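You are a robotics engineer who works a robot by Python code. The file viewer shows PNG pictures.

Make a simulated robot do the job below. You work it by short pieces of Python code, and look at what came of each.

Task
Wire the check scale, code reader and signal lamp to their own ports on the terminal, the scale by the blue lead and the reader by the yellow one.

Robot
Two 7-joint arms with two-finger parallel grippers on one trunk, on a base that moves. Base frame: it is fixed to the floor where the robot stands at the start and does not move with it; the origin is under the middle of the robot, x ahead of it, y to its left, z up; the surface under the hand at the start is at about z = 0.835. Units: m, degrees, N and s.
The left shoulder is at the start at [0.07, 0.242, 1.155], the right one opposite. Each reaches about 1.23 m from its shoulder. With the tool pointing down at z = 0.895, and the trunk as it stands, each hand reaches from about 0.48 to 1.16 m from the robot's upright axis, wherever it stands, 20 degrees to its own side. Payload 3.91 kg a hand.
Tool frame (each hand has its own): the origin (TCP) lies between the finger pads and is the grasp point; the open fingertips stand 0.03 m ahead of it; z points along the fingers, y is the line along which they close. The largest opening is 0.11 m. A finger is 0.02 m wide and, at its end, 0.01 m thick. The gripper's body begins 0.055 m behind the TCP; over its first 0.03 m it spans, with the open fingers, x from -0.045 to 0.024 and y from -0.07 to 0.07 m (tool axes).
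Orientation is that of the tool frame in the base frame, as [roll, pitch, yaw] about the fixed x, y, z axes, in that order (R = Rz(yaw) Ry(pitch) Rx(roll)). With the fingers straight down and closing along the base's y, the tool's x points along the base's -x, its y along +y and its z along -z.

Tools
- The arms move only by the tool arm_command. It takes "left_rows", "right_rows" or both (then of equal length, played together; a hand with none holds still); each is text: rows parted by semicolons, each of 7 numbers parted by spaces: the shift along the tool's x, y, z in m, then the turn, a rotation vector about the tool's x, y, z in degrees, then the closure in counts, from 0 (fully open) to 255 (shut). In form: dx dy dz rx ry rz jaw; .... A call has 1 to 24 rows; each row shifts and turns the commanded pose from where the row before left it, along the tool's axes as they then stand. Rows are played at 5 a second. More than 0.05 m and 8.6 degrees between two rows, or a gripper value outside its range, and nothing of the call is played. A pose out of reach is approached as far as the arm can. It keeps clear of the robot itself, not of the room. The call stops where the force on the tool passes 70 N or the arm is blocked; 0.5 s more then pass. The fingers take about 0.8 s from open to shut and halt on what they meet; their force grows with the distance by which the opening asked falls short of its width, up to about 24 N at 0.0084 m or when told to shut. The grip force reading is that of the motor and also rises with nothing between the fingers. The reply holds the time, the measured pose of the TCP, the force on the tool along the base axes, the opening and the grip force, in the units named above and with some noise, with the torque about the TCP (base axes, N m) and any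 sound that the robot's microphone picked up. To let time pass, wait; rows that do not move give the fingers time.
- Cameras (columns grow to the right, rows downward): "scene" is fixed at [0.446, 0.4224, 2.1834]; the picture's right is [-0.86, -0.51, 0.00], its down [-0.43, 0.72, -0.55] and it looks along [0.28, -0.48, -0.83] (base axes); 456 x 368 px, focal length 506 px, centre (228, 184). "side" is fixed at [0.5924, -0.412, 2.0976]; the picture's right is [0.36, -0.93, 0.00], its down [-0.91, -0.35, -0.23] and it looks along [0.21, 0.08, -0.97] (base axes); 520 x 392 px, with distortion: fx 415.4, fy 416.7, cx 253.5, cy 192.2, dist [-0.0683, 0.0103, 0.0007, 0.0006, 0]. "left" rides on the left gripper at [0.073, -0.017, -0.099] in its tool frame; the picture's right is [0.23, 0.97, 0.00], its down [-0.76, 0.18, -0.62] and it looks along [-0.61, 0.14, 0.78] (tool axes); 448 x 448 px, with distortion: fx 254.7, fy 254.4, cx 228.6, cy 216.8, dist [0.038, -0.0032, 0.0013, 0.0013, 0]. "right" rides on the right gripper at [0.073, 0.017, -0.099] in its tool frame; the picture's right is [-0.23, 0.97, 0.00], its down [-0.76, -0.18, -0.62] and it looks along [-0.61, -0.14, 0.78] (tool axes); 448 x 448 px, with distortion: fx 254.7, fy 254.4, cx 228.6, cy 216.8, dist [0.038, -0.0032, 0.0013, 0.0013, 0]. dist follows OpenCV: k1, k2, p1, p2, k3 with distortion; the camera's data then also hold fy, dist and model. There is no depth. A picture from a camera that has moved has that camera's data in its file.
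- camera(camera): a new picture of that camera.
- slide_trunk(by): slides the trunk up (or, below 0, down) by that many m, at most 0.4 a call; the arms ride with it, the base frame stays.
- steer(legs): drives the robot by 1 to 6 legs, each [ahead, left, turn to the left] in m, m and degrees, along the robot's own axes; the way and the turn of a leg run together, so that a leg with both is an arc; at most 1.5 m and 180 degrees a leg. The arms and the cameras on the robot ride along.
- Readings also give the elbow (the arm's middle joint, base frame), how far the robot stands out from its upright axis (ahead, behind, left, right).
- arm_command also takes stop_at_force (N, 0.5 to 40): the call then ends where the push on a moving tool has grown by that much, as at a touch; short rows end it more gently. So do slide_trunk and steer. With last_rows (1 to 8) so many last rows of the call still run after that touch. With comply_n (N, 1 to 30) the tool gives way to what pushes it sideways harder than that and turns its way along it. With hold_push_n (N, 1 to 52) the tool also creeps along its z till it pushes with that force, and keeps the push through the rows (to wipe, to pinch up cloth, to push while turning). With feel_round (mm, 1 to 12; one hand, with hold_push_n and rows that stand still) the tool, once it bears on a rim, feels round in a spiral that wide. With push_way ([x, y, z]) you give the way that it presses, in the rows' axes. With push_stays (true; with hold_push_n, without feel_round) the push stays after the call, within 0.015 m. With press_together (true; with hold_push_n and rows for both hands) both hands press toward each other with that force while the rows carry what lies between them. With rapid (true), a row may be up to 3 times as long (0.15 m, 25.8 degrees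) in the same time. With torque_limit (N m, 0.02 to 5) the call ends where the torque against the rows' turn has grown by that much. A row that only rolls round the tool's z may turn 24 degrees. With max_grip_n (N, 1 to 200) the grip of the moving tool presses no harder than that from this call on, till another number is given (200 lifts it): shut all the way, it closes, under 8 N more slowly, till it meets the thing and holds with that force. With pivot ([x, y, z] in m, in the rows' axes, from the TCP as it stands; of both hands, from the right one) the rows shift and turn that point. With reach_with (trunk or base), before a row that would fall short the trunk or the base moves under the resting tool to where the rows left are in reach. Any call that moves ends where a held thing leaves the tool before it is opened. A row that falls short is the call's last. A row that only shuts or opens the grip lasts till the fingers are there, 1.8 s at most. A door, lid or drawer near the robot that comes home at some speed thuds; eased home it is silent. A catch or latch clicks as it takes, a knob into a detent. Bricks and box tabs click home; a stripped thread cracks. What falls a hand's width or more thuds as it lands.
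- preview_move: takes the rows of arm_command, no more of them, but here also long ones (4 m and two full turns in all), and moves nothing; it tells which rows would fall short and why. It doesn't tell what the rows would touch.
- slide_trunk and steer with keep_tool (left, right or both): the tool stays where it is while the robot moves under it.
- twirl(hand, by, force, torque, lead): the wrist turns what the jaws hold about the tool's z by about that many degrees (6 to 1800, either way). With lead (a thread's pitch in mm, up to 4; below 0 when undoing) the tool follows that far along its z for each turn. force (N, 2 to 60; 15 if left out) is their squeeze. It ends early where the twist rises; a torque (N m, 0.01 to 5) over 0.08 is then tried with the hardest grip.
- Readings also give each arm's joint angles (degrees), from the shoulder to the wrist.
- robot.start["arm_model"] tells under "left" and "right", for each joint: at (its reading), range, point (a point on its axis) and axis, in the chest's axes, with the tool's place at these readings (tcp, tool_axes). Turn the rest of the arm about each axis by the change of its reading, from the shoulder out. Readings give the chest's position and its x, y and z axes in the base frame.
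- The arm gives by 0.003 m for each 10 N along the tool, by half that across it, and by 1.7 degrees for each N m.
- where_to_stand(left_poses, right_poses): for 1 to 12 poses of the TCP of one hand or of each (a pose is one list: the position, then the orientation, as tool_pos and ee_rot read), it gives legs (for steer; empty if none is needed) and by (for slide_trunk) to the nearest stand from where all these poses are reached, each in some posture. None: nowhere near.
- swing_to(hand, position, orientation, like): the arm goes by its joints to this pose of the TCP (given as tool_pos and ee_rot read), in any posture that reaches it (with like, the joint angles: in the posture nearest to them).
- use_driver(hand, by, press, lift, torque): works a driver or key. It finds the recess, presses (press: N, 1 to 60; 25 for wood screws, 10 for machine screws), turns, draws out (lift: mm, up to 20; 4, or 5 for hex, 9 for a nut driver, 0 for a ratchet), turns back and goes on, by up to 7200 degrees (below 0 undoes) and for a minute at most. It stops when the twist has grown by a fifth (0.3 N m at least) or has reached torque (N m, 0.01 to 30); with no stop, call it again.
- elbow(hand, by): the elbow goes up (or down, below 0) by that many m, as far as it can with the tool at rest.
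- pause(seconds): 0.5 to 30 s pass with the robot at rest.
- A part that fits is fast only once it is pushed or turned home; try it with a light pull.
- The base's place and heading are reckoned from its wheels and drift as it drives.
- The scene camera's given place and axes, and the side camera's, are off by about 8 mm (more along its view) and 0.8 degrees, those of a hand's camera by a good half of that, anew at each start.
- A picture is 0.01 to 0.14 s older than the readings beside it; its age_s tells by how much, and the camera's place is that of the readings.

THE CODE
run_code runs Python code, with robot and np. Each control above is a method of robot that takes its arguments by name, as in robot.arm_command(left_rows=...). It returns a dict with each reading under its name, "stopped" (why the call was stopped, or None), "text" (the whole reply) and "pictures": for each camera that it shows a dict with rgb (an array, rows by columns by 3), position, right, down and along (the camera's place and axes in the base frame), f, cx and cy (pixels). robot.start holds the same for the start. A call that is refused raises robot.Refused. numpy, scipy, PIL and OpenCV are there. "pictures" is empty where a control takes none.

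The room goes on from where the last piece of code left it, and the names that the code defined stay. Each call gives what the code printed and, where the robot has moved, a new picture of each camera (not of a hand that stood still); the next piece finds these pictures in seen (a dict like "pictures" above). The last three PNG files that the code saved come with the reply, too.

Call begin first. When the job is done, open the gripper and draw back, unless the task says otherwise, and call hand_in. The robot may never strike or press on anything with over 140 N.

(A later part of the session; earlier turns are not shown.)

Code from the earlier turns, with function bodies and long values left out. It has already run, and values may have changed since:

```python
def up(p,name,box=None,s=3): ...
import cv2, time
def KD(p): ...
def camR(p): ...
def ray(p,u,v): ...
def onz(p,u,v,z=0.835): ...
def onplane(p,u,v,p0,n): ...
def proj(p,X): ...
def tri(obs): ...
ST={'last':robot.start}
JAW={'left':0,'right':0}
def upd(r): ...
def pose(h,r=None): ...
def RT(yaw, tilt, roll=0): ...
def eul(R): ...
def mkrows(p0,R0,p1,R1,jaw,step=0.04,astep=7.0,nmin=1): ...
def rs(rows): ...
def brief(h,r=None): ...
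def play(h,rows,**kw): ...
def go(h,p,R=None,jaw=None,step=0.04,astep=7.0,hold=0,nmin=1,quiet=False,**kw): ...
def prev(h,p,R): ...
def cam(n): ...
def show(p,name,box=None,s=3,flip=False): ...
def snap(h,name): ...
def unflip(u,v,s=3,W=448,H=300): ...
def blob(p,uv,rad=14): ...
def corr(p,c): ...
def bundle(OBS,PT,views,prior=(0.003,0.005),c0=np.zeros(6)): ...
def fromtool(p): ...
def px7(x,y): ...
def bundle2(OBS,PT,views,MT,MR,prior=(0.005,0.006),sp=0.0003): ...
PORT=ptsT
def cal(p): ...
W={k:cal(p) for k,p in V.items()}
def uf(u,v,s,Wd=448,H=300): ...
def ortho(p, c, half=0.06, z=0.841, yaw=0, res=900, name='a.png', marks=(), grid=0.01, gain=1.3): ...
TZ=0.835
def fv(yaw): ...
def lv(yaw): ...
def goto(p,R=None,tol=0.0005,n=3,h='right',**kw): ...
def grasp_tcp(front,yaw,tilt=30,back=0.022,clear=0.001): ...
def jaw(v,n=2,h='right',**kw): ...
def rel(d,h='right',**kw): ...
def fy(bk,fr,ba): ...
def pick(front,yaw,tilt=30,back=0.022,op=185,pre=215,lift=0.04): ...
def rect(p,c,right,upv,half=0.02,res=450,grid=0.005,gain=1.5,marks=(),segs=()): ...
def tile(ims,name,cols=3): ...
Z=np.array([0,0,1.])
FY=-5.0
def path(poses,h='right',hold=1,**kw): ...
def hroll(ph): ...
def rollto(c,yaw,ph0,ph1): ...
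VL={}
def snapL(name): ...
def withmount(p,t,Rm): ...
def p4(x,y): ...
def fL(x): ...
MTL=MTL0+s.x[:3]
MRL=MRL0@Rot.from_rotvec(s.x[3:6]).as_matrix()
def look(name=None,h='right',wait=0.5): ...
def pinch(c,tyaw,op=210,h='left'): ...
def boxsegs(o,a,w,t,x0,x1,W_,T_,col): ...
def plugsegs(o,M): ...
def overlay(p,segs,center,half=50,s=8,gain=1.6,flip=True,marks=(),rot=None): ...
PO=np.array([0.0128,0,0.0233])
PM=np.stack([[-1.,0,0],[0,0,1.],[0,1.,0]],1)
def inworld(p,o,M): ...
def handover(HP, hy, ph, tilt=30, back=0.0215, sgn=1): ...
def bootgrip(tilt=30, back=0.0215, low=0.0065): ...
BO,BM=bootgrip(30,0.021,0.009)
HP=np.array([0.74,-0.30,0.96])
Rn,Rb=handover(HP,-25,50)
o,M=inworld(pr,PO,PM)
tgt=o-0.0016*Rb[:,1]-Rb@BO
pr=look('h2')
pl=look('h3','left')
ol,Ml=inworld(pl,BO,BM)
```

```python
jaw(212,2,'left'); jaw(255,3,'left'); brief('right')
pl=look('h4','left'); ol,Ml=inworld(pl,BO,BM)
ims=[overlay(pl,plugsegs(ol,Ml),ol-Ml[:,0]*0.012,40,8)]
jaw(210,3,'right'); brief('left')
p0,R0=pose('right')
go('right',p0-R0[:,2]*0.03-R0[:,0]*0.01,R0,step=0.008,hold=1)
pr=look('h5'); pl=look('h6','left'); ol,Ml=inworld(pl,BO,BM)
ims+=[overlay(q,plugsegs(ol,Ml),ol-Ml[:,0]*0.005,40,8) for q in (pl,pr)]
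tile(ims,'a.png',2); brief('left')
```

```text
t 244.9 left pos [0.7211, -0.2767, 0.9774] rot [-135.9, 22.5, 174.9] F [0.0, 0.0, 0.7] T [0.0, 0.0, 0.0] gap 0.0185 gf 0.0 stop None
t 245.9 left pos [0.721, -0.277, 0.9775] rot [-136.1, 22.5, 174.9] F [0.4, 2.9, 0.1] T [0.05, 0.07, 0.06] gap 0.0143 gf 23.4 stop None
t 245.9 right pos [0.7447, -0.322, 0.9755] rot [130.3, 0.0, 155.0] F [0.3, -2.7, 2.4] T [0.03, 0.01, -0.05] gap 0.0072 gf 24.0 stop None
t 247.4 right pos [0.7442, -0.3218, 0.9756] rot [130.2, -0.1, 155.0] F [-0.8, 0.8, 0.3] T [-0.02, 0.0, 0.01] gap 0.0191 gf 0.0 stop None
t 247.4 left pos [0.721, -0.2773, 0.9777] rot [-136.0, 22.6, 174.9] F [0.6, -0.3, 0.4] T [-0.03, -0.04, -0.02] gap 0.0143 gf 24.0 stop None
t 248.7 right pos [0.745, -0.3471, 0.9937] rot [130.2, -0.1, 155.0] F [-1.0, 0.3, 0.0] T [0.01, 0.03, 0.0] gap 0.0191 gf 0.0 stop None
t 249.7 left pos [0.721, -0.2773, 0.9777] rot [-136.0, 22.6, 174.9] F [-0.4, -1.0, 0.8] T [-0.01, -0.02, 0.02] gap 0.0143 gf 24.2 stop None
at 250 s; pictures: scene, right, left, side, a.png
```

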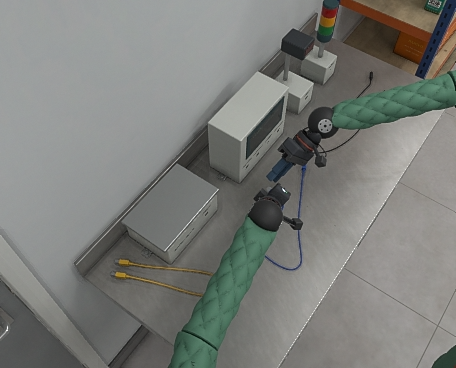

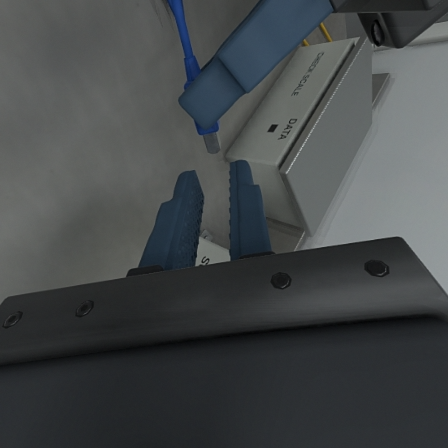

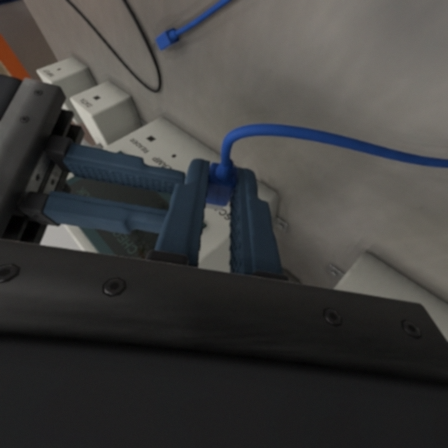

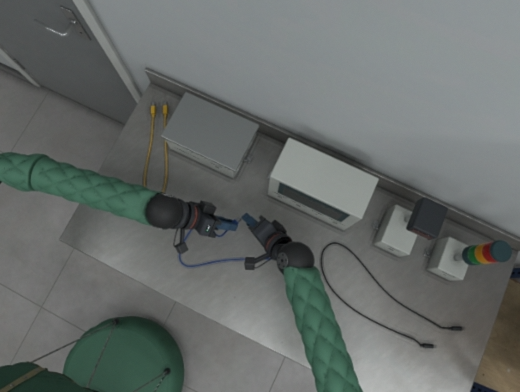

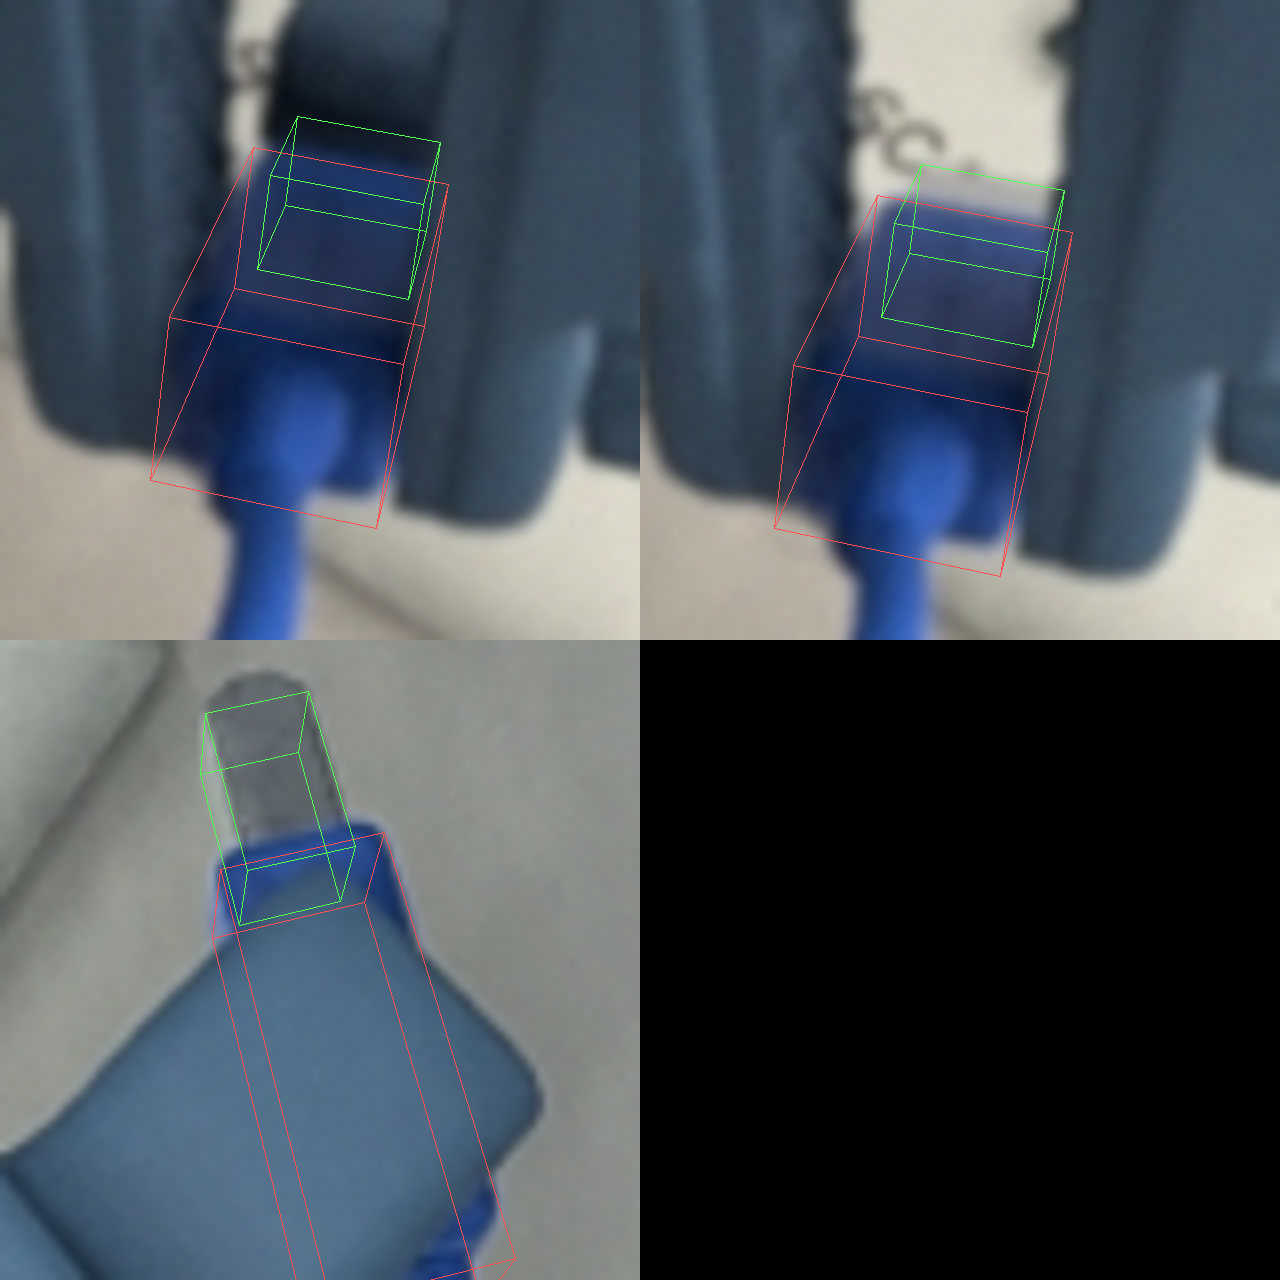

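```python
BO=BO+BM[:,0]*0.0007
go('right',[0.70,-0.47,1.06],RT(-25,10,25))
go('right',[0.62,-0.66,1.08],RT(-20,20,0))
Ri=RT(FY,30)
def at(port,gap,dl=0,dz=0,R=None,bo=None):
    R=Ri if R is None else R; bo=BO if bo is None else bo
    return port-fv(FY)*gap+lv(FY)*dl+Z*dz-R@bo
go('left',at(PORT['sD'],0.10,0,0.03),Ri,step=0.015,astep=4)
goto(at(PORT['sD'],0.06,0,-0.005),Ri,h='left',step=0.015,n=1)
pl=look('i0','left'); ol,Ml=inworld(pl,BO,BM)
def portsegs(c,col=(255,255,0),w=0.0133,hh=0.0095):
    q=[c+lv(FY)*a*w/2+Z*b*hh/2 for a,b in[(1,1),(1,-1),(-1,-1),(-1,1)]]
    return [(q[i],q[(i+1)%4],col) for i in range(4)]
overlay(pl,plugsegs(ol,Ml)+portsegs(PORT['sD']),ol+Ml[:,0]*0.015,50,9,gain=1.3).save('a.png')
print(ST['last']['left_joint angles'])
```

```text
t 251.5 right pos [0.6987, -0.4718, 1.0607] rot [154.6, 9.0, 150.6] F [-0.1, 0.6, 0.1] T [0.04, 0.02, 0.0] gap 0.0191 gf 0.0 stop None
t 253.2 right pos [0.6196, -0.6568, 1.0788] rot [179.7, 20.0, 159.8] F [-1.0, -0.6, -1.1] T [-0.02, 0.03, 0.05] gap 0.0191 gf 0.0 stop None
t 256.1 left pos [0.7539, -0.1675, 0.9354] rot [-179.8, 30.2, 175.5] F [-0.4, -0.5, -0.3] T [0.0, 0.0, -0.03] gap 0.0143 gf 23.6 stop None
t 258.1 left pos [0.7955, -0.1713, 0.9015] rot [-179.9, 29.9, 174.9] F [-0.3, 0.0, -0.2] T [0.0, -0.01, 0.0] gap 0.0143 gf 23.8 stop None
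[94.0, 12.4, -102.9, 97.2, -118.6, 73.5, -93.0]
at 259 s; pictures: scene, right, left, side, a.png
```

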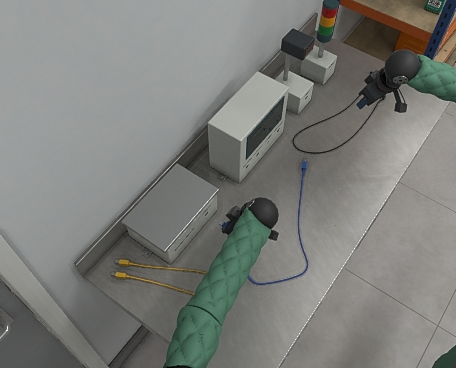

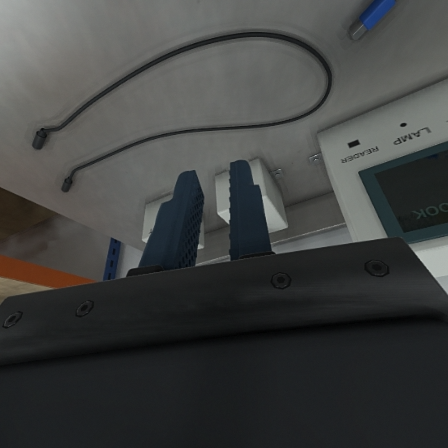

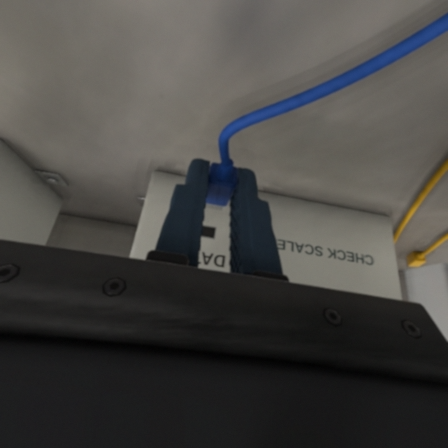

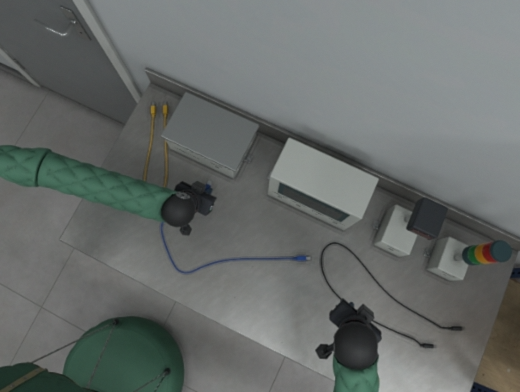

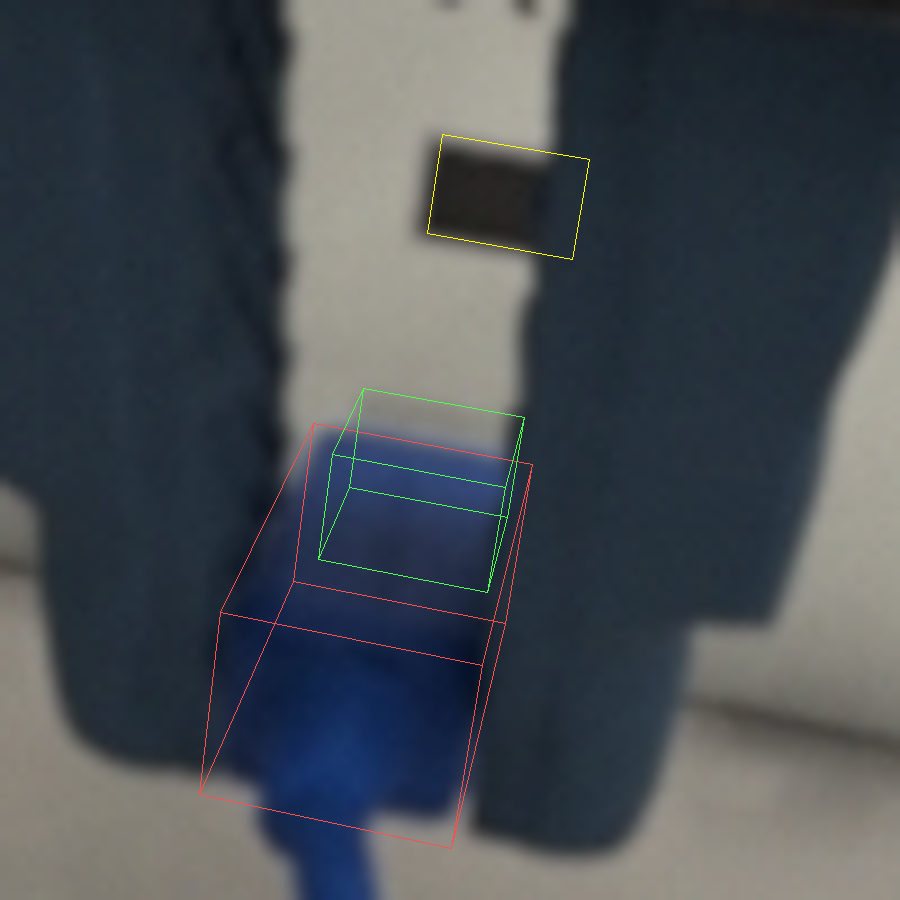

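```python
def base_edge(p,port,s0,s1):
    pts=[]; g=cv2.GaussianBlur(p['rgb'].astype(np.float32).mean(2),(0,0),0.7)
    for s in np.linspace(s0,s1,25):
        ds=np.linspace(-0.012,0.012,97)
        X=np.array([port[0],port[1],TZ])+lv(FY)*s+ds[:,None]*fv(FY)
        uv=proj(p,X).astype(np.float32)
        v=cv2.remap(g,uv[None,:,0],uv[None,:,1],cv2.INTER_LINEAR)[0]
        pts.append((s,ds[np.argmin(v[10:-10])+10]))
    pts=np.array(pts); k=np.polyfit(pts[:,0],pts[:,1],1); res=pts[:,1]-np.polyval(k,pts[:,0]); m=abs(res)<max(0.0005,1.5*np.median(abs(res)))
    k=np.polyfit(pts[m,0],pts[m,1],1)
    return 'yaw %.2f offset %.1f mm, n %d, sd %.2f'%(FY-np.degrees(np.arctan(k[0])),k[1]*1000,m.sum(),1000*np.std(pts[m,1]-np.polyval(k,pts[m,0])))
print('scale',base_edge(W['s1'],PORT['sD'],-0.04,0.045),'|',base_edge(pl,PORT['sD'],0.04,0.15),'|',base_edge(withmount(VL['a'],MTL,MRL),PORT['sD'],-0.04,0.06))
print('term',base_edge(W['t2'],PORT['tN'],-0.05,0.09),'|',base_edge(W['t4'],PORT['tL'],-0.09,0.05))
print('reader',base_edge(W['r1'],PORT['rD'],-0.035,0.035),'|',base_edge(W['t1'],PORT['rD'],-0.035,0.035))
print('lamp',base_edge(W['r3'],PORT['lI'],-0.03,0.03),'|',base_edge(W['r2'],PORT['lI'],-0.025,0.03))
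```

```text
scale yaw -4.79 offset 8.4 mm, n 23, sd 0.45 | yaw -4.43 offset 5.1 mm, n 18, sd 0.29 | yaw -4.66 offset 4.1 mm, n 21, sd 0.33
term yaw -4.91 offset 1.8 mm, n 18, sd 0.29 | yaw -5.18 offset 2.9 mm, n 14, sd 0.24
reader yaw -4.79 offset 1.0 mm, n 19, sd 0.30 | yaw -5.44 offset -1.1 mm, n 18, sd 0.23
lamp yaw -4.86 offset 4.0 mm, n 19, sd 0.32 | yaw -4.45 offset 5.4 mm, n 20, sd 0.31
at 259 s; pictures: none, as the robot has not moved
```

```python
FY=-4.9; Ri=RT(FY,30)
PORT['sD']=np.array([0.8848,-0.1781,0.8838])
def where(h,port,bo=None):
    p,R=pose(h); o=p+R@(BO if bo is None else bo); d=o-port
    print('   gap %.1f  left %.1f  up %.1f mm'%(-1000*d@fv(FY),1000*d@lv(FY),1000*d[2]),' F(f,l,u)',np.round([np.dot(ST['last'][h+'_contact_force'],v) for v in (fv(FY),lv(FY),Z)],1))
    return o
goto(at(PORT['sD'],0.035),Ri,h='left',step=0.008,n=2); where('left',PORT['sD'])
pl=look('i1','left'); ol,Ml=inworld(pl,BO,BM)
ims=[overlay(pl,plugsegs(ol,Ml)+portsegs(PORT['sD']),ol+Ml[:,0]*0.012,35,9,gain=1.3)]
goto(at(PORT['sD'],0.021),Ri,h='left',step=0.004,n=2,stop_at_force=4); where('left',PORT['sD'])
pl=look('i2','left'); ol,Ml=inworld(pl,BO,BM)
ims+=[overlay(pl,plugsegs(ol,Ml)+portsegs(PORT['sD']),ol+Ml[:,0]*0.012,35,9,gain=1.3)]
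tile(ims,'a.png')
```

```text
t 261.5 left pos [0.8223, -0.1729, 0.9059] rot [179.6, 30.0, 174.9] F [0.8, 0.3, 0.7] T [0.01, 0.0, 0.02] gap 0.0143 gf 23.5 stop None
   gap 34.6  left -0.0  up 0.8 mm  F(f,l,u) [0.8 0.4 0.7]
t 264.9 left pos [0.837, -0.1738, 0.9052] rot [-179.7, 30.1, 175.3] F [0.6, 0.0, 0.2] T [-0.02, -0.01, -0.01] gap 0.0143 gf 23.9 stop None
   gap 19.9  left 0.1  up 0.2 mm  F(f,l,u) [0.6 0.1 0.2]
at 265 s; pictures: scene, left, side, a.png
```

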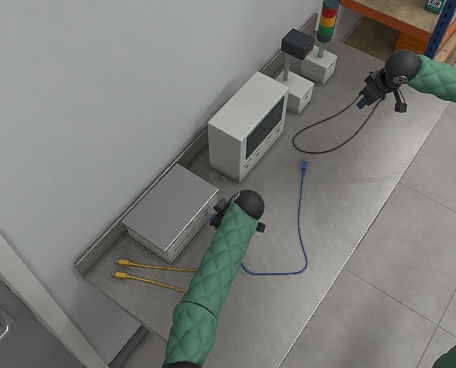

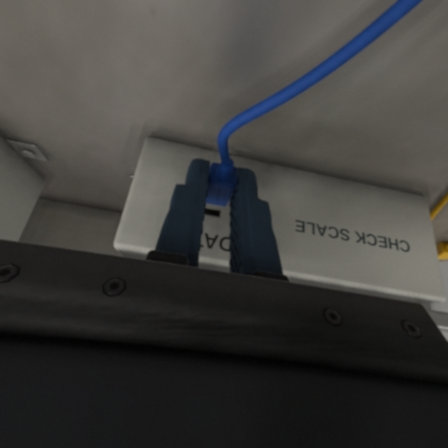

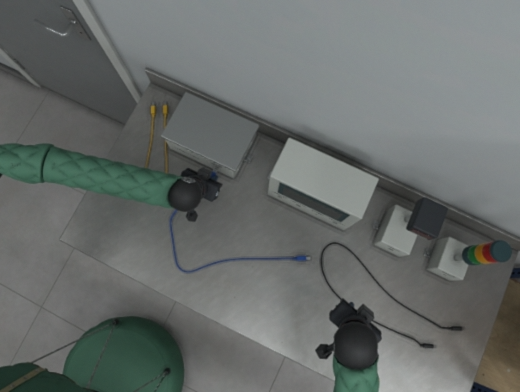

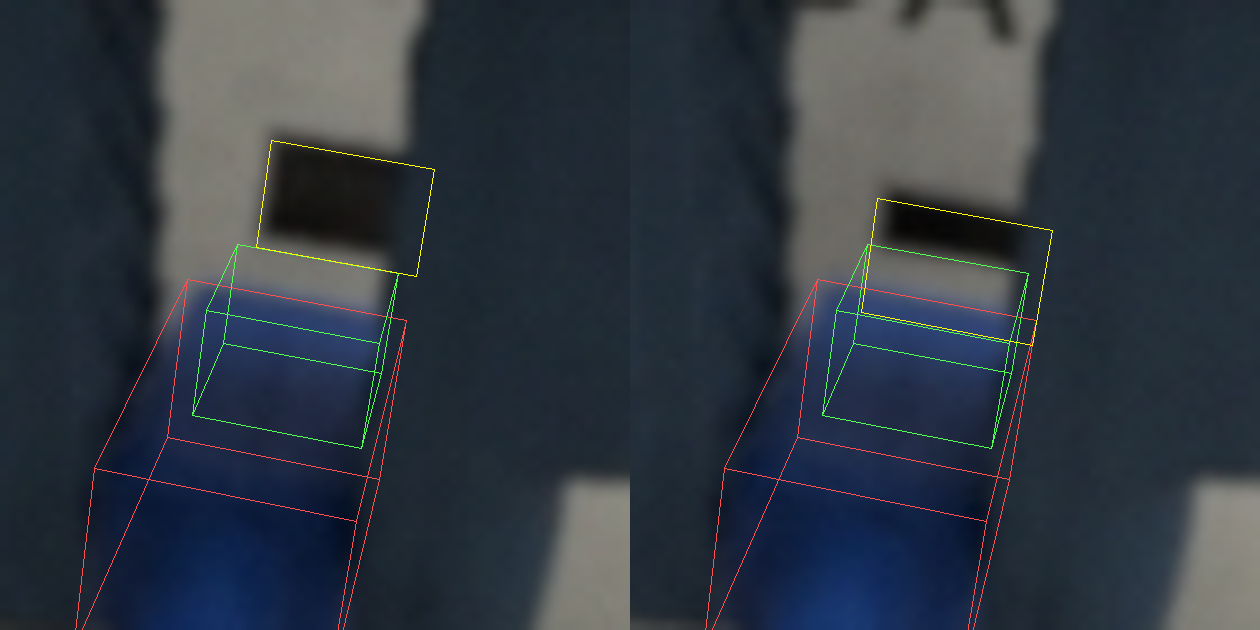

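```python
PORT['sD']=PORT['sD']+Z*0.0006-lv(FY)*0.0004
r=go('left',at(PORT['sD'],0.016),Ri,step=0.002,hold=1,stop_at_force=4); where('left',PORT['sD'])
r=go('left',at(PORT['sD'],-0.001),Ri,step=0.001,hold=1,stop_at_force=6); where('left',PORT['sD'])
print(r['text'][-400:])
```

```text
t 266.2 left pos [0.8402, -0.1753, 0.904] rot [179.8, 29.6, 175.2] F [-0.3, 0.8, 0.6] T [0.01, 0.0, 0.03] gap 0.0143 gf 24.0 stop None
   gap 16.7  left -0.5  up -1.9 mm  F(f,l,u) [-0.4  0.8  0.6]
t 267.5 left pos [0.8442, -0.1742, 0.9061] rot [179.8, 29.6, 175.1] F [-0.5, 0.3, 1.0] T [0.0, -0.03, -0.01] gap 0.0143 gf 23.8 stop stopped in row 4 (left hand): the force on the tool changed by as much as was asked; the commanded pose now lies on the row's line, as far along as the tool got
   gap 12.8  left 0.9  up 0.2 mm  F(f,l,u) [-0.5  0.3  1. ]
avel left (down, up): [-0.594, 0.346]
robot x, y, heading: [0.0002, 0.0006, 0.2]
stands out: [0.868, 0.27, 0.384, 0.87]
chest position: [0.0095, -0.0069, 1.148]
chest axes: [[1.0, 0.0001, -0.0082], [0.0, 1.0, 0.005], [0.0082, -0.005, 1.0]]
stopped in row 4 (left hand): the force on the tool changed by as much as was asked; the commanded pose now lies on the row's line, as far along as the tool got
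at 268 s; pictures: scene, left, side
```

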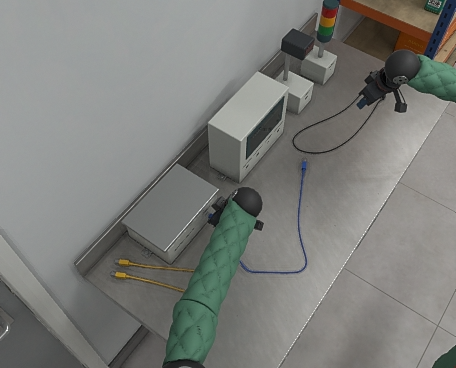

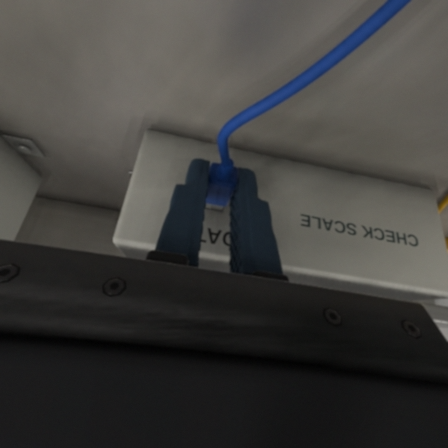

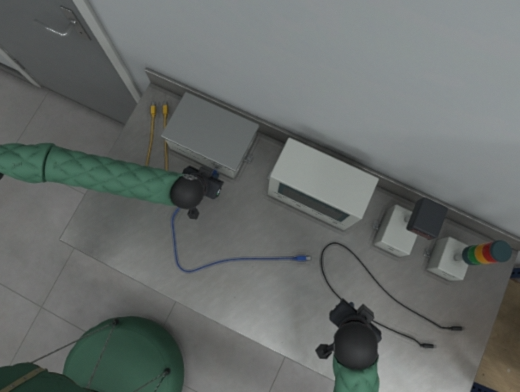

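```python
pl=look('i3','left'); ol,Ml=inworld(pl,BO,BM)
ims=[overlay(pl,plugsegs(ol,Ml)+portsegs(PORT['sD']),ol+Ml[:,0]*0.005,35,9,gain=1.3)]
def feel(h,F=14,w=3,way=None):
    way=[float(x) for x in (BM[:,0] if way is None else way)]
    r=upd(robot.arm_command(**{h+'_rows':'; '.join(['0 0 0 0 0 0 255']*4)},hold_push_n=F,feel_round=w,push_way=way))
    brief(h); print([l for l in r['text'].split('\n') if not l.startswith(('left_','right_','t:','chest','stands','robot x','trunk'))]); return r
r=feel('left'); where('left',PORT['sD'])
pl=look('i4','left'); ol,Ml=inworld(pl,BO,BM)
ims+=[overlay(pl,plugsegs(ol,Ml)+portsegs(PORT['sD']),ol+Ml[:,0]*0.005,35,9,gain=1.3)]
tile(ims,'a.png')
```

```text
t 272.8 left pos [0.8557, -0.1769, 0.9082] rot [179.3, 26.9, 174.7] F [-2.4, 1.1, 3.0] T [-0.02, -0.12, 0.09] gap 0.0143 gf 24.2 stop stopped in row 4 (left hand): it sank and bears again, or is held from two sides; the commanded pose is now the measured one
["left joints allow a turn about the tool's z of: [70.0, -310.0]", 'the left tool went since the first touch: [0.0068, -0.0006, 0.0015]', 'heard: snap', 'stopped in row 4 (left hand): it sank and bears again, or is held from two sides; the commanded pose is now the measured one']
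   gap 2.2  left -0.7  up 1.1 mm  F(f,l,u) [-2.5  0.9  3. ]
at 273 s; pictures: scene, left, side, a.png
```

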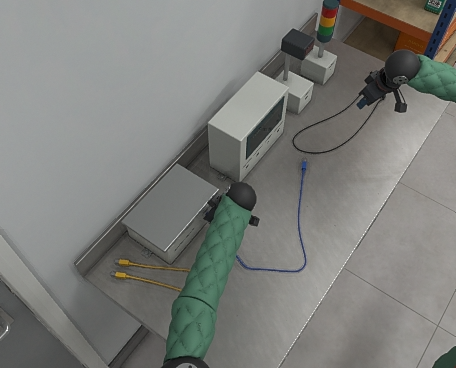

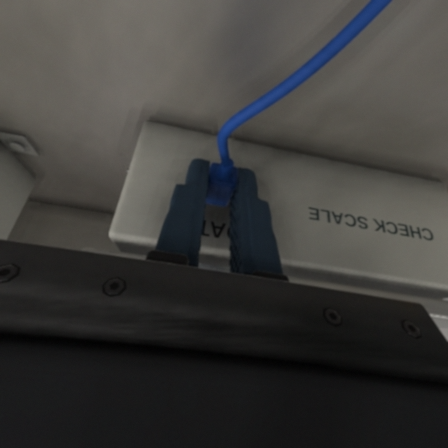

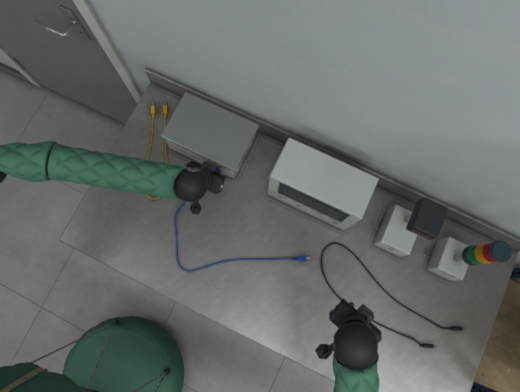

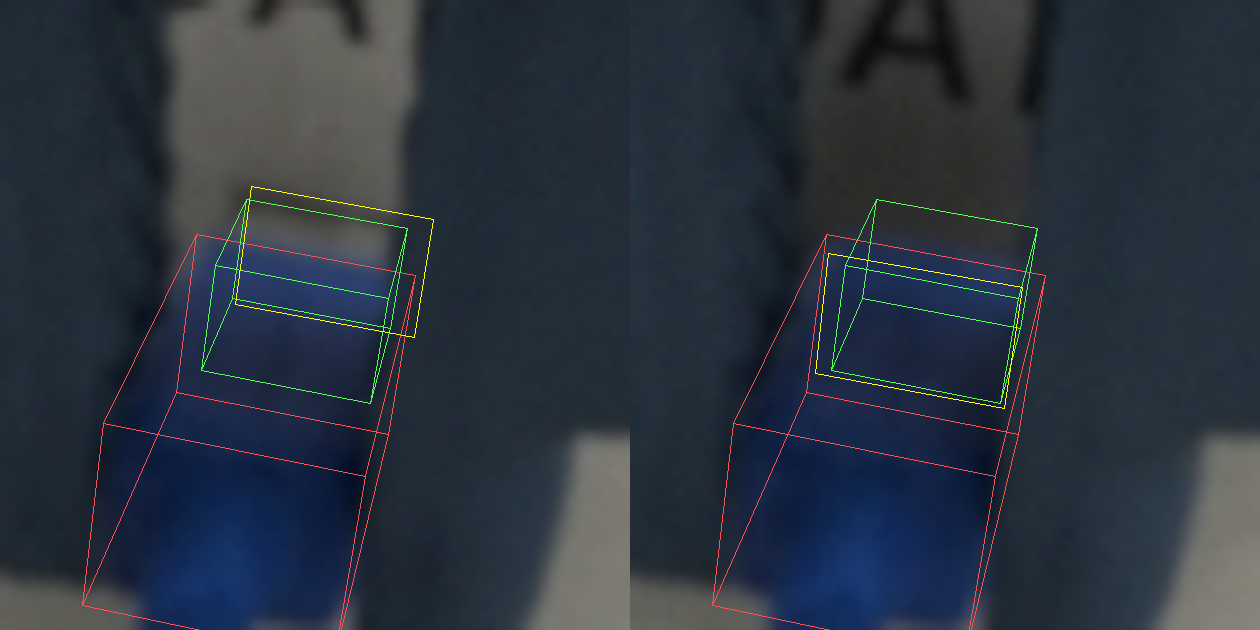

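```python
def sounds(r): return [l for l in r['text'].split('\n') if l.startswith('heard')]
def seat_test(h,port,bo=None,push=12,pull=3.0):
    p0,R0=pose(h)
    r=go(h,p0+fv(FY)*0.006,R0,step=0.0006,stop_at_force=push,quiet=True); print('push',r['stopped'] is not None,sounds(r)); where(h,port,bo)
    r=go(h,p0,R0,step=0.001,hold=2,quiet=True); print('back',sounds(r)); where(h,port,bo)
    p1,R1=pose(h)
    r=go(h,p1-fv(FY)*0.004,R1,step=0.0004,stop_at_force=pull,quiet=True); print('pull stopped:',r['stopped'] is not None,sounds(r)); where(h,port,bo)
    brief(h)
seat_test('left',PORT['sD'],pull=5)
```

```text
push True []
   gap 2.3  left -0.9  up 1.0 mm  F(f,l,u) [-2.8  2.1  1.5]
back []
   gap 2.2  left -0.7  up 0.9 mm  F(f,l,u) [-1.7  1.8 -1. ]
pull stopped: True []
   gap 2.3  left -0.6  up 1.0 mm  F(f,l,u) [-0.2 -2.9 -0.6]
t 278.6 left pos [0.8555, -0.1766, 0.908] rot [179.2, 27.2, 174.2] F [-0.4, -2.9, -0.6] T [-0.04, 0.01, -0.08] gap 0.0143 gf 24.0 stop stopped in row 10 (left hand): the force on the tool changed by as much as was asked; the commanded pose now lies on the row's line, as far along as the tool got
at 279 s; pictures: scene, side
```

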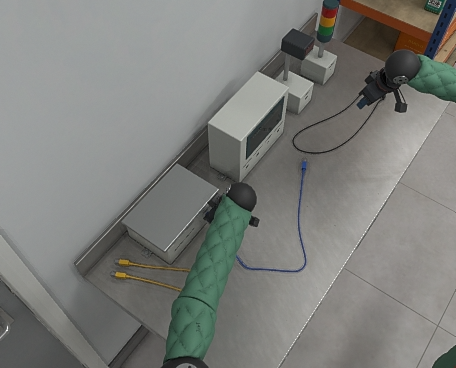

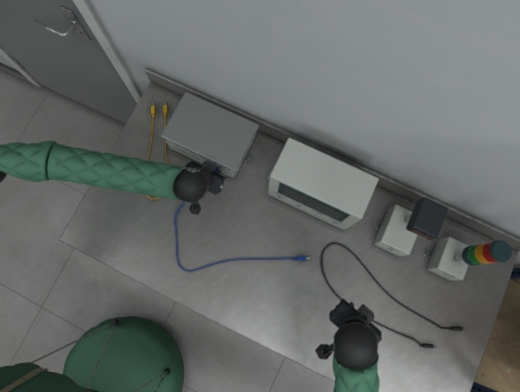

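```python
def release(h,op=190):
    jaw(op,3,h)
    p0,R0=pose(h)
    go(h,p0-fv(FY)*0.012+Z*0.025,R0,step=0.006)
    go(h,p0-fv(FY)*0.05+Z*0.07,R0,step=0.02)
release('left')
JAW['left']=60
go('left',[0.79,-0.135,0.935],RT(-45,20),hold=1)
pl=look('c0','left')
Mw=np.stack([fv(FY),lv(FY),Z],1)
tile([overlay(pl,[],PORT['sD']-fv(FY)*0.01,45,8,gain=1.4),overlay(pl,plugsegs(PORT['sD']-fv(FY)*0.002,Mw)[:12],PORT['sD']-fv(FY)*0.01,45,8,gain=1.4)],'a.png')
```

```text
t 279.8 left pos [0.8562, -0.1746, 0.9077] rot [179.3, 27.1, 174.5] F [0.2, 0.8, -0.2] T [0.0, -0.03, 0.02] gap 0.028 gf 0.2 stop None
t 281.2 left pos [0.8437, -0.1761, 0.9327] rot [179.3, 27.1, 174.5] F [-0.4, -0.2, 0.3] T [0.03, 0.01, -0.01] gap 0.028 gf 0.1 stop None
t 282.2 left pos [0.8039, -0.1689, 0.9763] rot [179.3, 27.2, 174.5] F [-1.2, 0.3, 0.4] T [0.0, 0.0, 0.02] gap 0.028 gf 0.1 stop None
t 283.8 left pos [0.7906, -0.133, 0.9375] rot [179.9, 20.0, 134.9] F [1.0, -0.6, 0.5] T [-0.02, -0.01, 0.0] gap 0.0837 gf 0.2 stop None
at 284 s; pictures: scene, left, side, a.png
```

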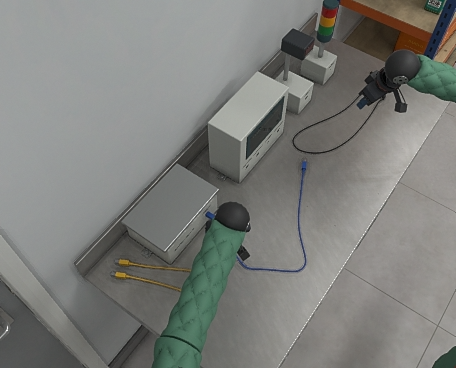

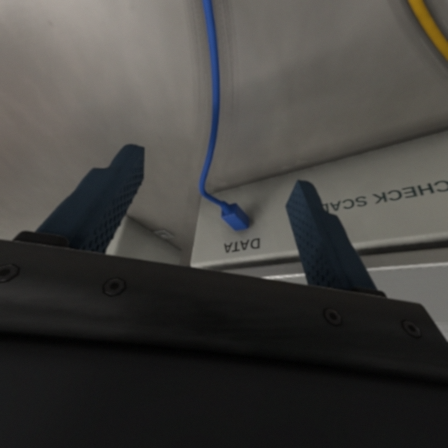

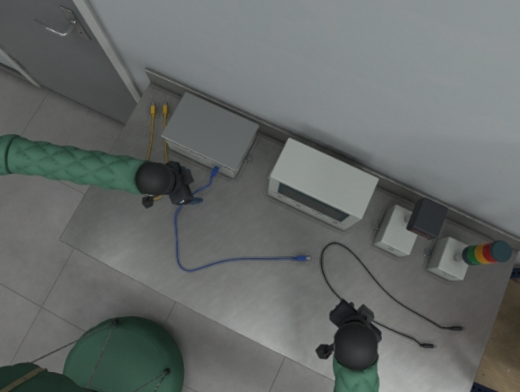

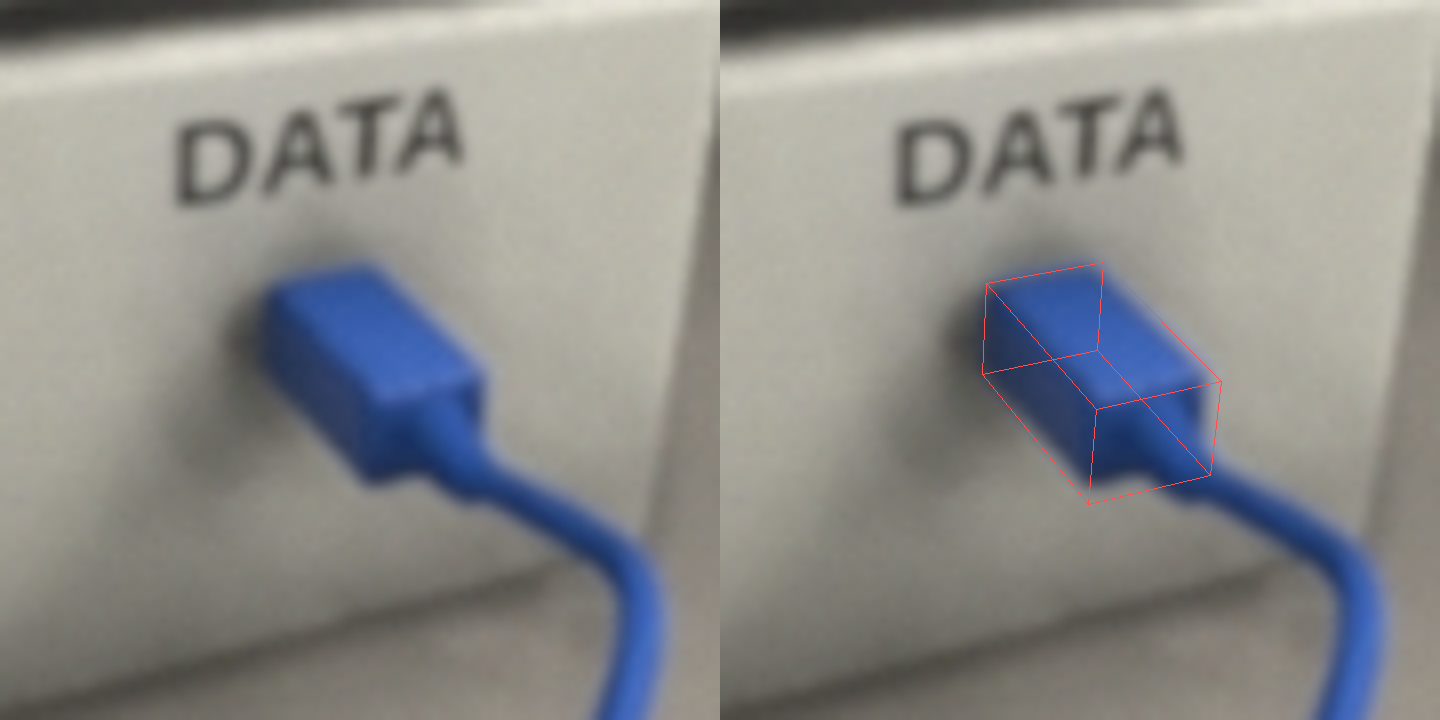

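```python
JAW['left']=185
go('left',[0.70,-0.06,1.06],RT(-20,30,-25))
JAW['right']=215
go('right',[0.70,-0.54,1.0],RT(-70,0))
goto([0.732,-0.538,0.905],RT(-70,0),n=1)
p=look('b8'); bk=ortho(p,[0.728,-0.527],0.04,0.8495,-70)
```

```text
t 285.9 left pos [0.7008, -0.0611, 1.0595] rot [-151.5, 26.7, 173.7] F [0.0, 0.0, 0.6] T [-0.01, -0.02, 0.03] gap 0.0299 gf 0.0 stop None
t 288.5 right pos [0.7021, -0.5393, 0.9977] rot [180.0, 0.4, 109.9] F [0.5, -0.6, -0.4] T [0.0, -0.01, -0.01] gap 0.0173 gf 0.0 stop None
t 290.4 right pos [0.7313, -0.5377, 0.9038] rot [-180.0, -0.2, 109.9] F [-0.6, -0.3, -0.3] T [-0.01, 0.02, 0.0] gap 0.0173 gf 0.0 stop None
at 291 s; pictures: scene, right, left, side, a.png
```

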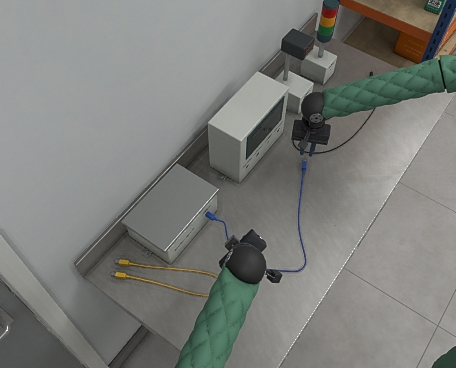

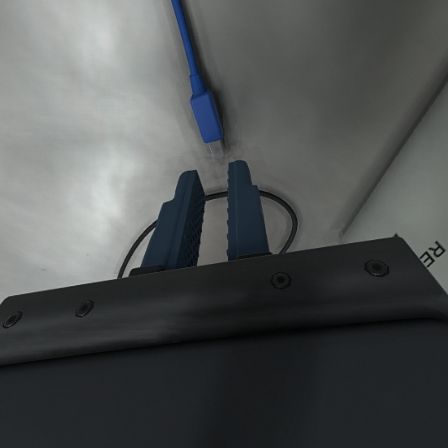

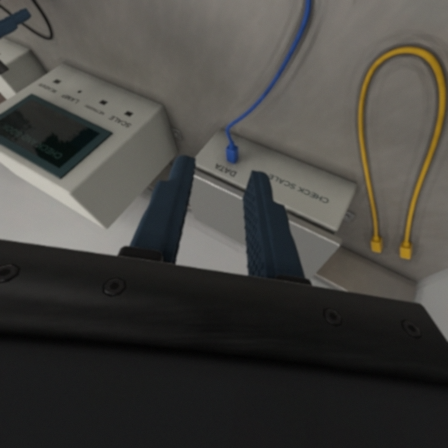

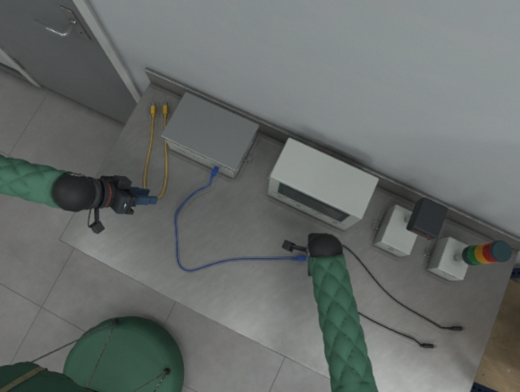

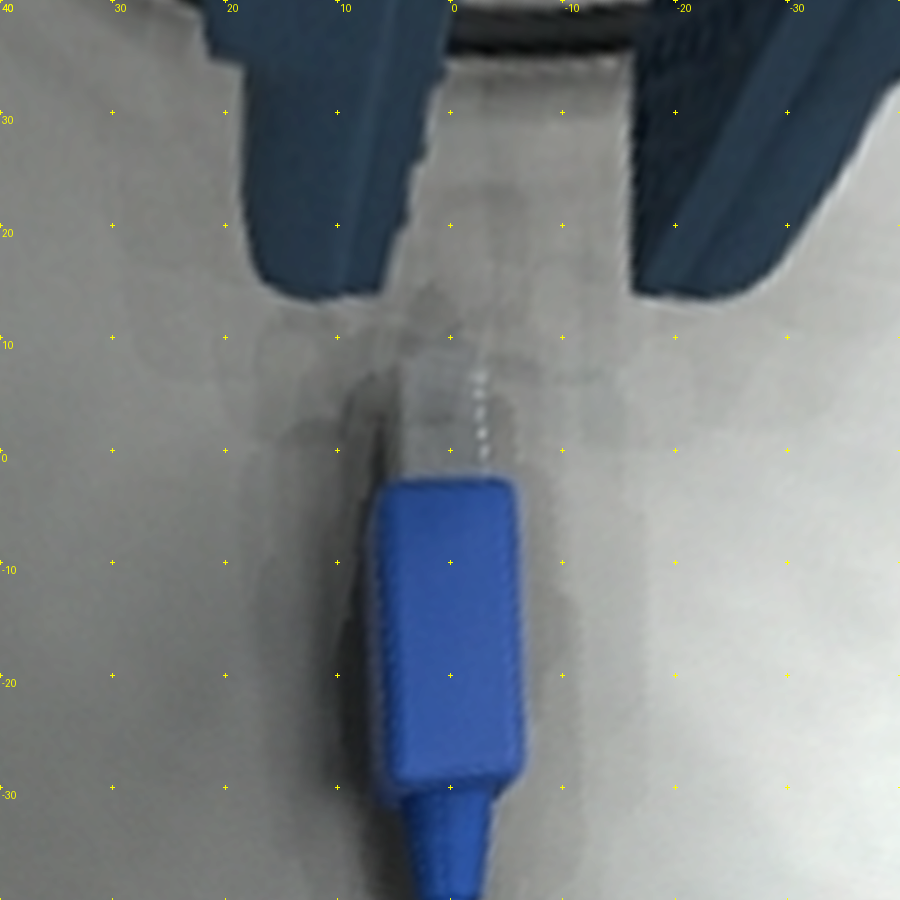

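```python
front,yaw,L=fy(bk,(447,478),(456,785)); print(front,yaw,L)
c=front+0.0122*fv(yaw)
ok=pinch(c,yaw,op=215,h='right')
if ok:
    rel([0,0,0.04],step=0.01,hold=1)
    p=look('b9'); o,M=inworld(p,PO,PM)
    overlay(p,plugsegs(o,M),o-M[:,0]*0.012,55).save('a.png')
```

```text
[ 0.7274 -0.5246  0.8495] -68.3208001062769 0.02730061275484717
t 292.4 right pos [0.7324, -0.5355, 0.8899] rot [179.9, 0.3, 111.9] F [0.3, -0.1, -0.5] T [0.01, -0.01, 0.01] gap 0.0173 gf 0.1 stop None
t 294.9 right pos [0.7318, -0.5379, 0.877] rot [-179.9, -0.1, 111.5] F [0.0, 0.8, -0.3] T [-0.04, 0.02, -0.01] gap 0.0173 gf 0.0 stop None
t 297.7 right pos [0.7328, -0.5345, 0.865] rot [-179.9, 0.0, 111.6] F [0.2, 0.4, 0.2] T [-0.01, -0.02, -0.05] gap 0.0173 gf 0.0 stop stopped in row 11 (right hand): the force on the tool changed by as much as was asked; the commanded pose now lies on the row's line, as far along as the tool got
t 298.2 right pos [0.7306, -0.537, 0.8649] rot [-179.9, 0.0, 111.6] F [0.0, 0.7, -0.1] T [-0.04, -0.01, 0.04] gap 0.0173 gf 0.1 stop None
t 299.6 right pos [0.7317, -0.5351, 0.8662] rot [-179.9, -0.1, 111.6] F [-0.3, 0.6, 0.3] T [-0.01, 0.01, 0.04] gap 0.0071 gf 23.9 stop None
t 301.0 right pos [0.7295, -0.5377, 0.9056] rot [-179.9, -0.1, 111.7] F [-0.6, 0.1, 0.4] T [-0.01, 0.04, 0.02] gap 0.0071 gf 24.4 stop None
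at 301 s; pictures: scene, right, side, a.png
```

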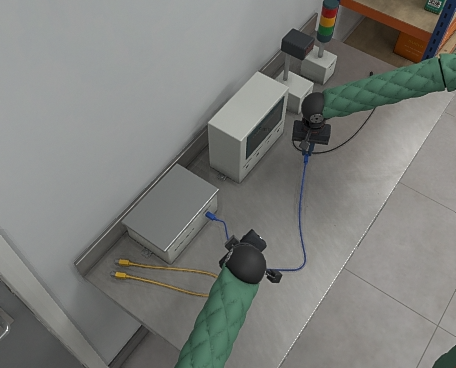

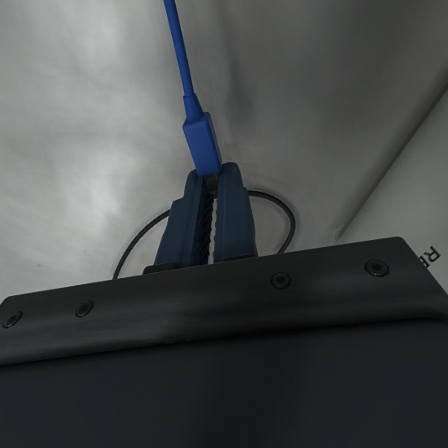

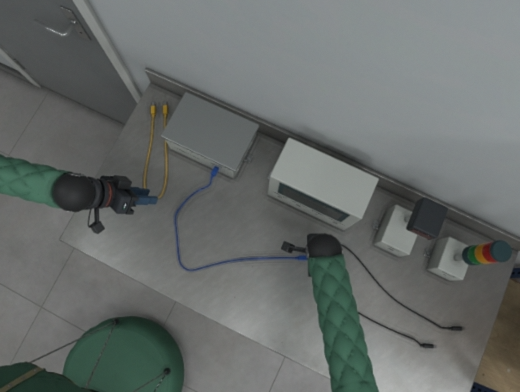

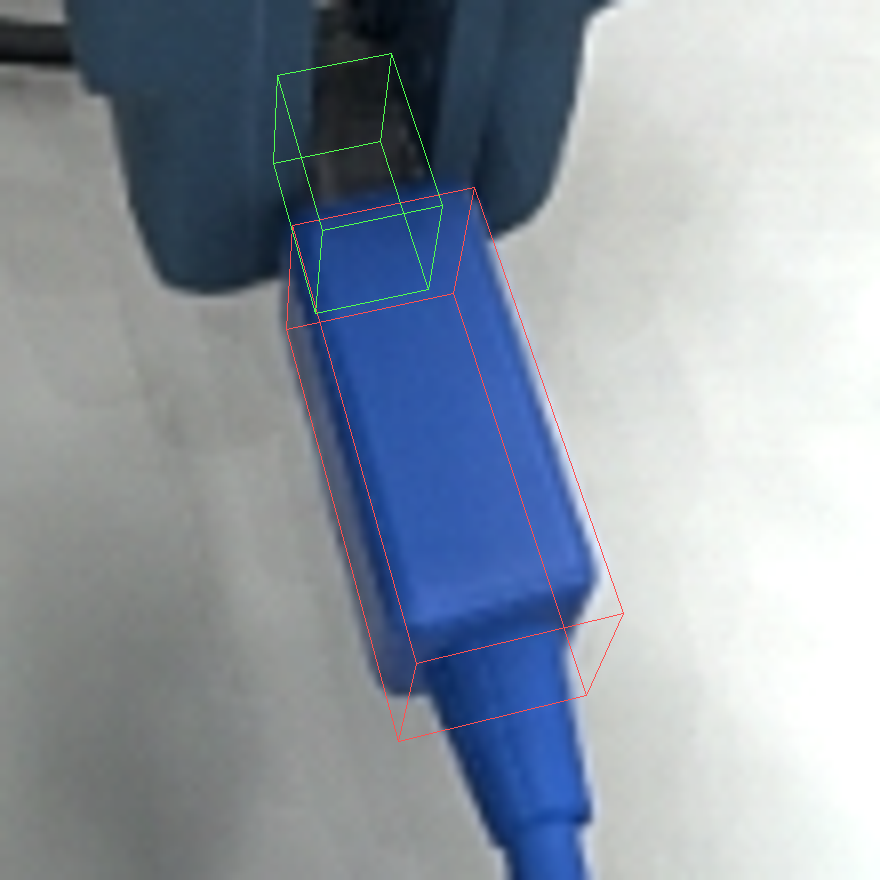

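```python
PO=np.array([0.0118,0.0003,0.0233]); BO,BM=bootgrip(30,0.021,0.009)
HP=np.array([0.74,-0.35,0.96]); Rn,Rb=handover(HP,-25,50)
go('right',[0.73,-0.47,0.97],RT(-50,0,15),step=0.015,astep=4)
goto(HP-Rn@PO,Rn,step=0.015,astep=4,n=1)
JAW['left']=180
go('left',HP-Rb@BO-Rb[:,2]*0.12,Rb)
goto(HP-Rb@BO-Rb[:,2]*0.035,Rb,h='left',n=1,step=0.02)
pr=look('h0'); pl=look('h1','left'); o,M=inworld(pr,PO,PM)
tile([overlay(q,plugsegs(o,M),o-M[:,0]*0.012,45,7) for q in (pr,pl)],'a.png')
```

```text
t 303.2 right pos [0.7297, -0.4674, 0.9697] rot [164.9, 0.3, 130.3] F [-0.2, 0.5, 0.2] T [0.01, 0.0, -0.01] gap 0.0071 gf 24.3 stop None
t 306.7 right pos [0.7417, -0.3717, 0.976] rot [129.7, 0.2, 155.3] F [-0.3, 0.2, -0.3] T [-0.02, -0.01, -0.03] gap 0.0071 gf 24.2 stop None
t 308.3 left pos [0.6956, -0.2372, 1.055] rot [-136.1, 22.5, 175.1] F [-0.4, -0.2, 0.3] T [0.02, 0.01, 0.01] gap 0.032 gf 0.0 stop None
t 310.6 left pos [0.7134, -0.3029, 0.9981] rot [-135.7, 22.6, 175.2] F [0.4, -0.6, 1.0] T [0.04, 0.0, 0.01] gap 0.032 gf 0.1 stop None
at 312 s; pictures: scene, right, left, side, a.png
```

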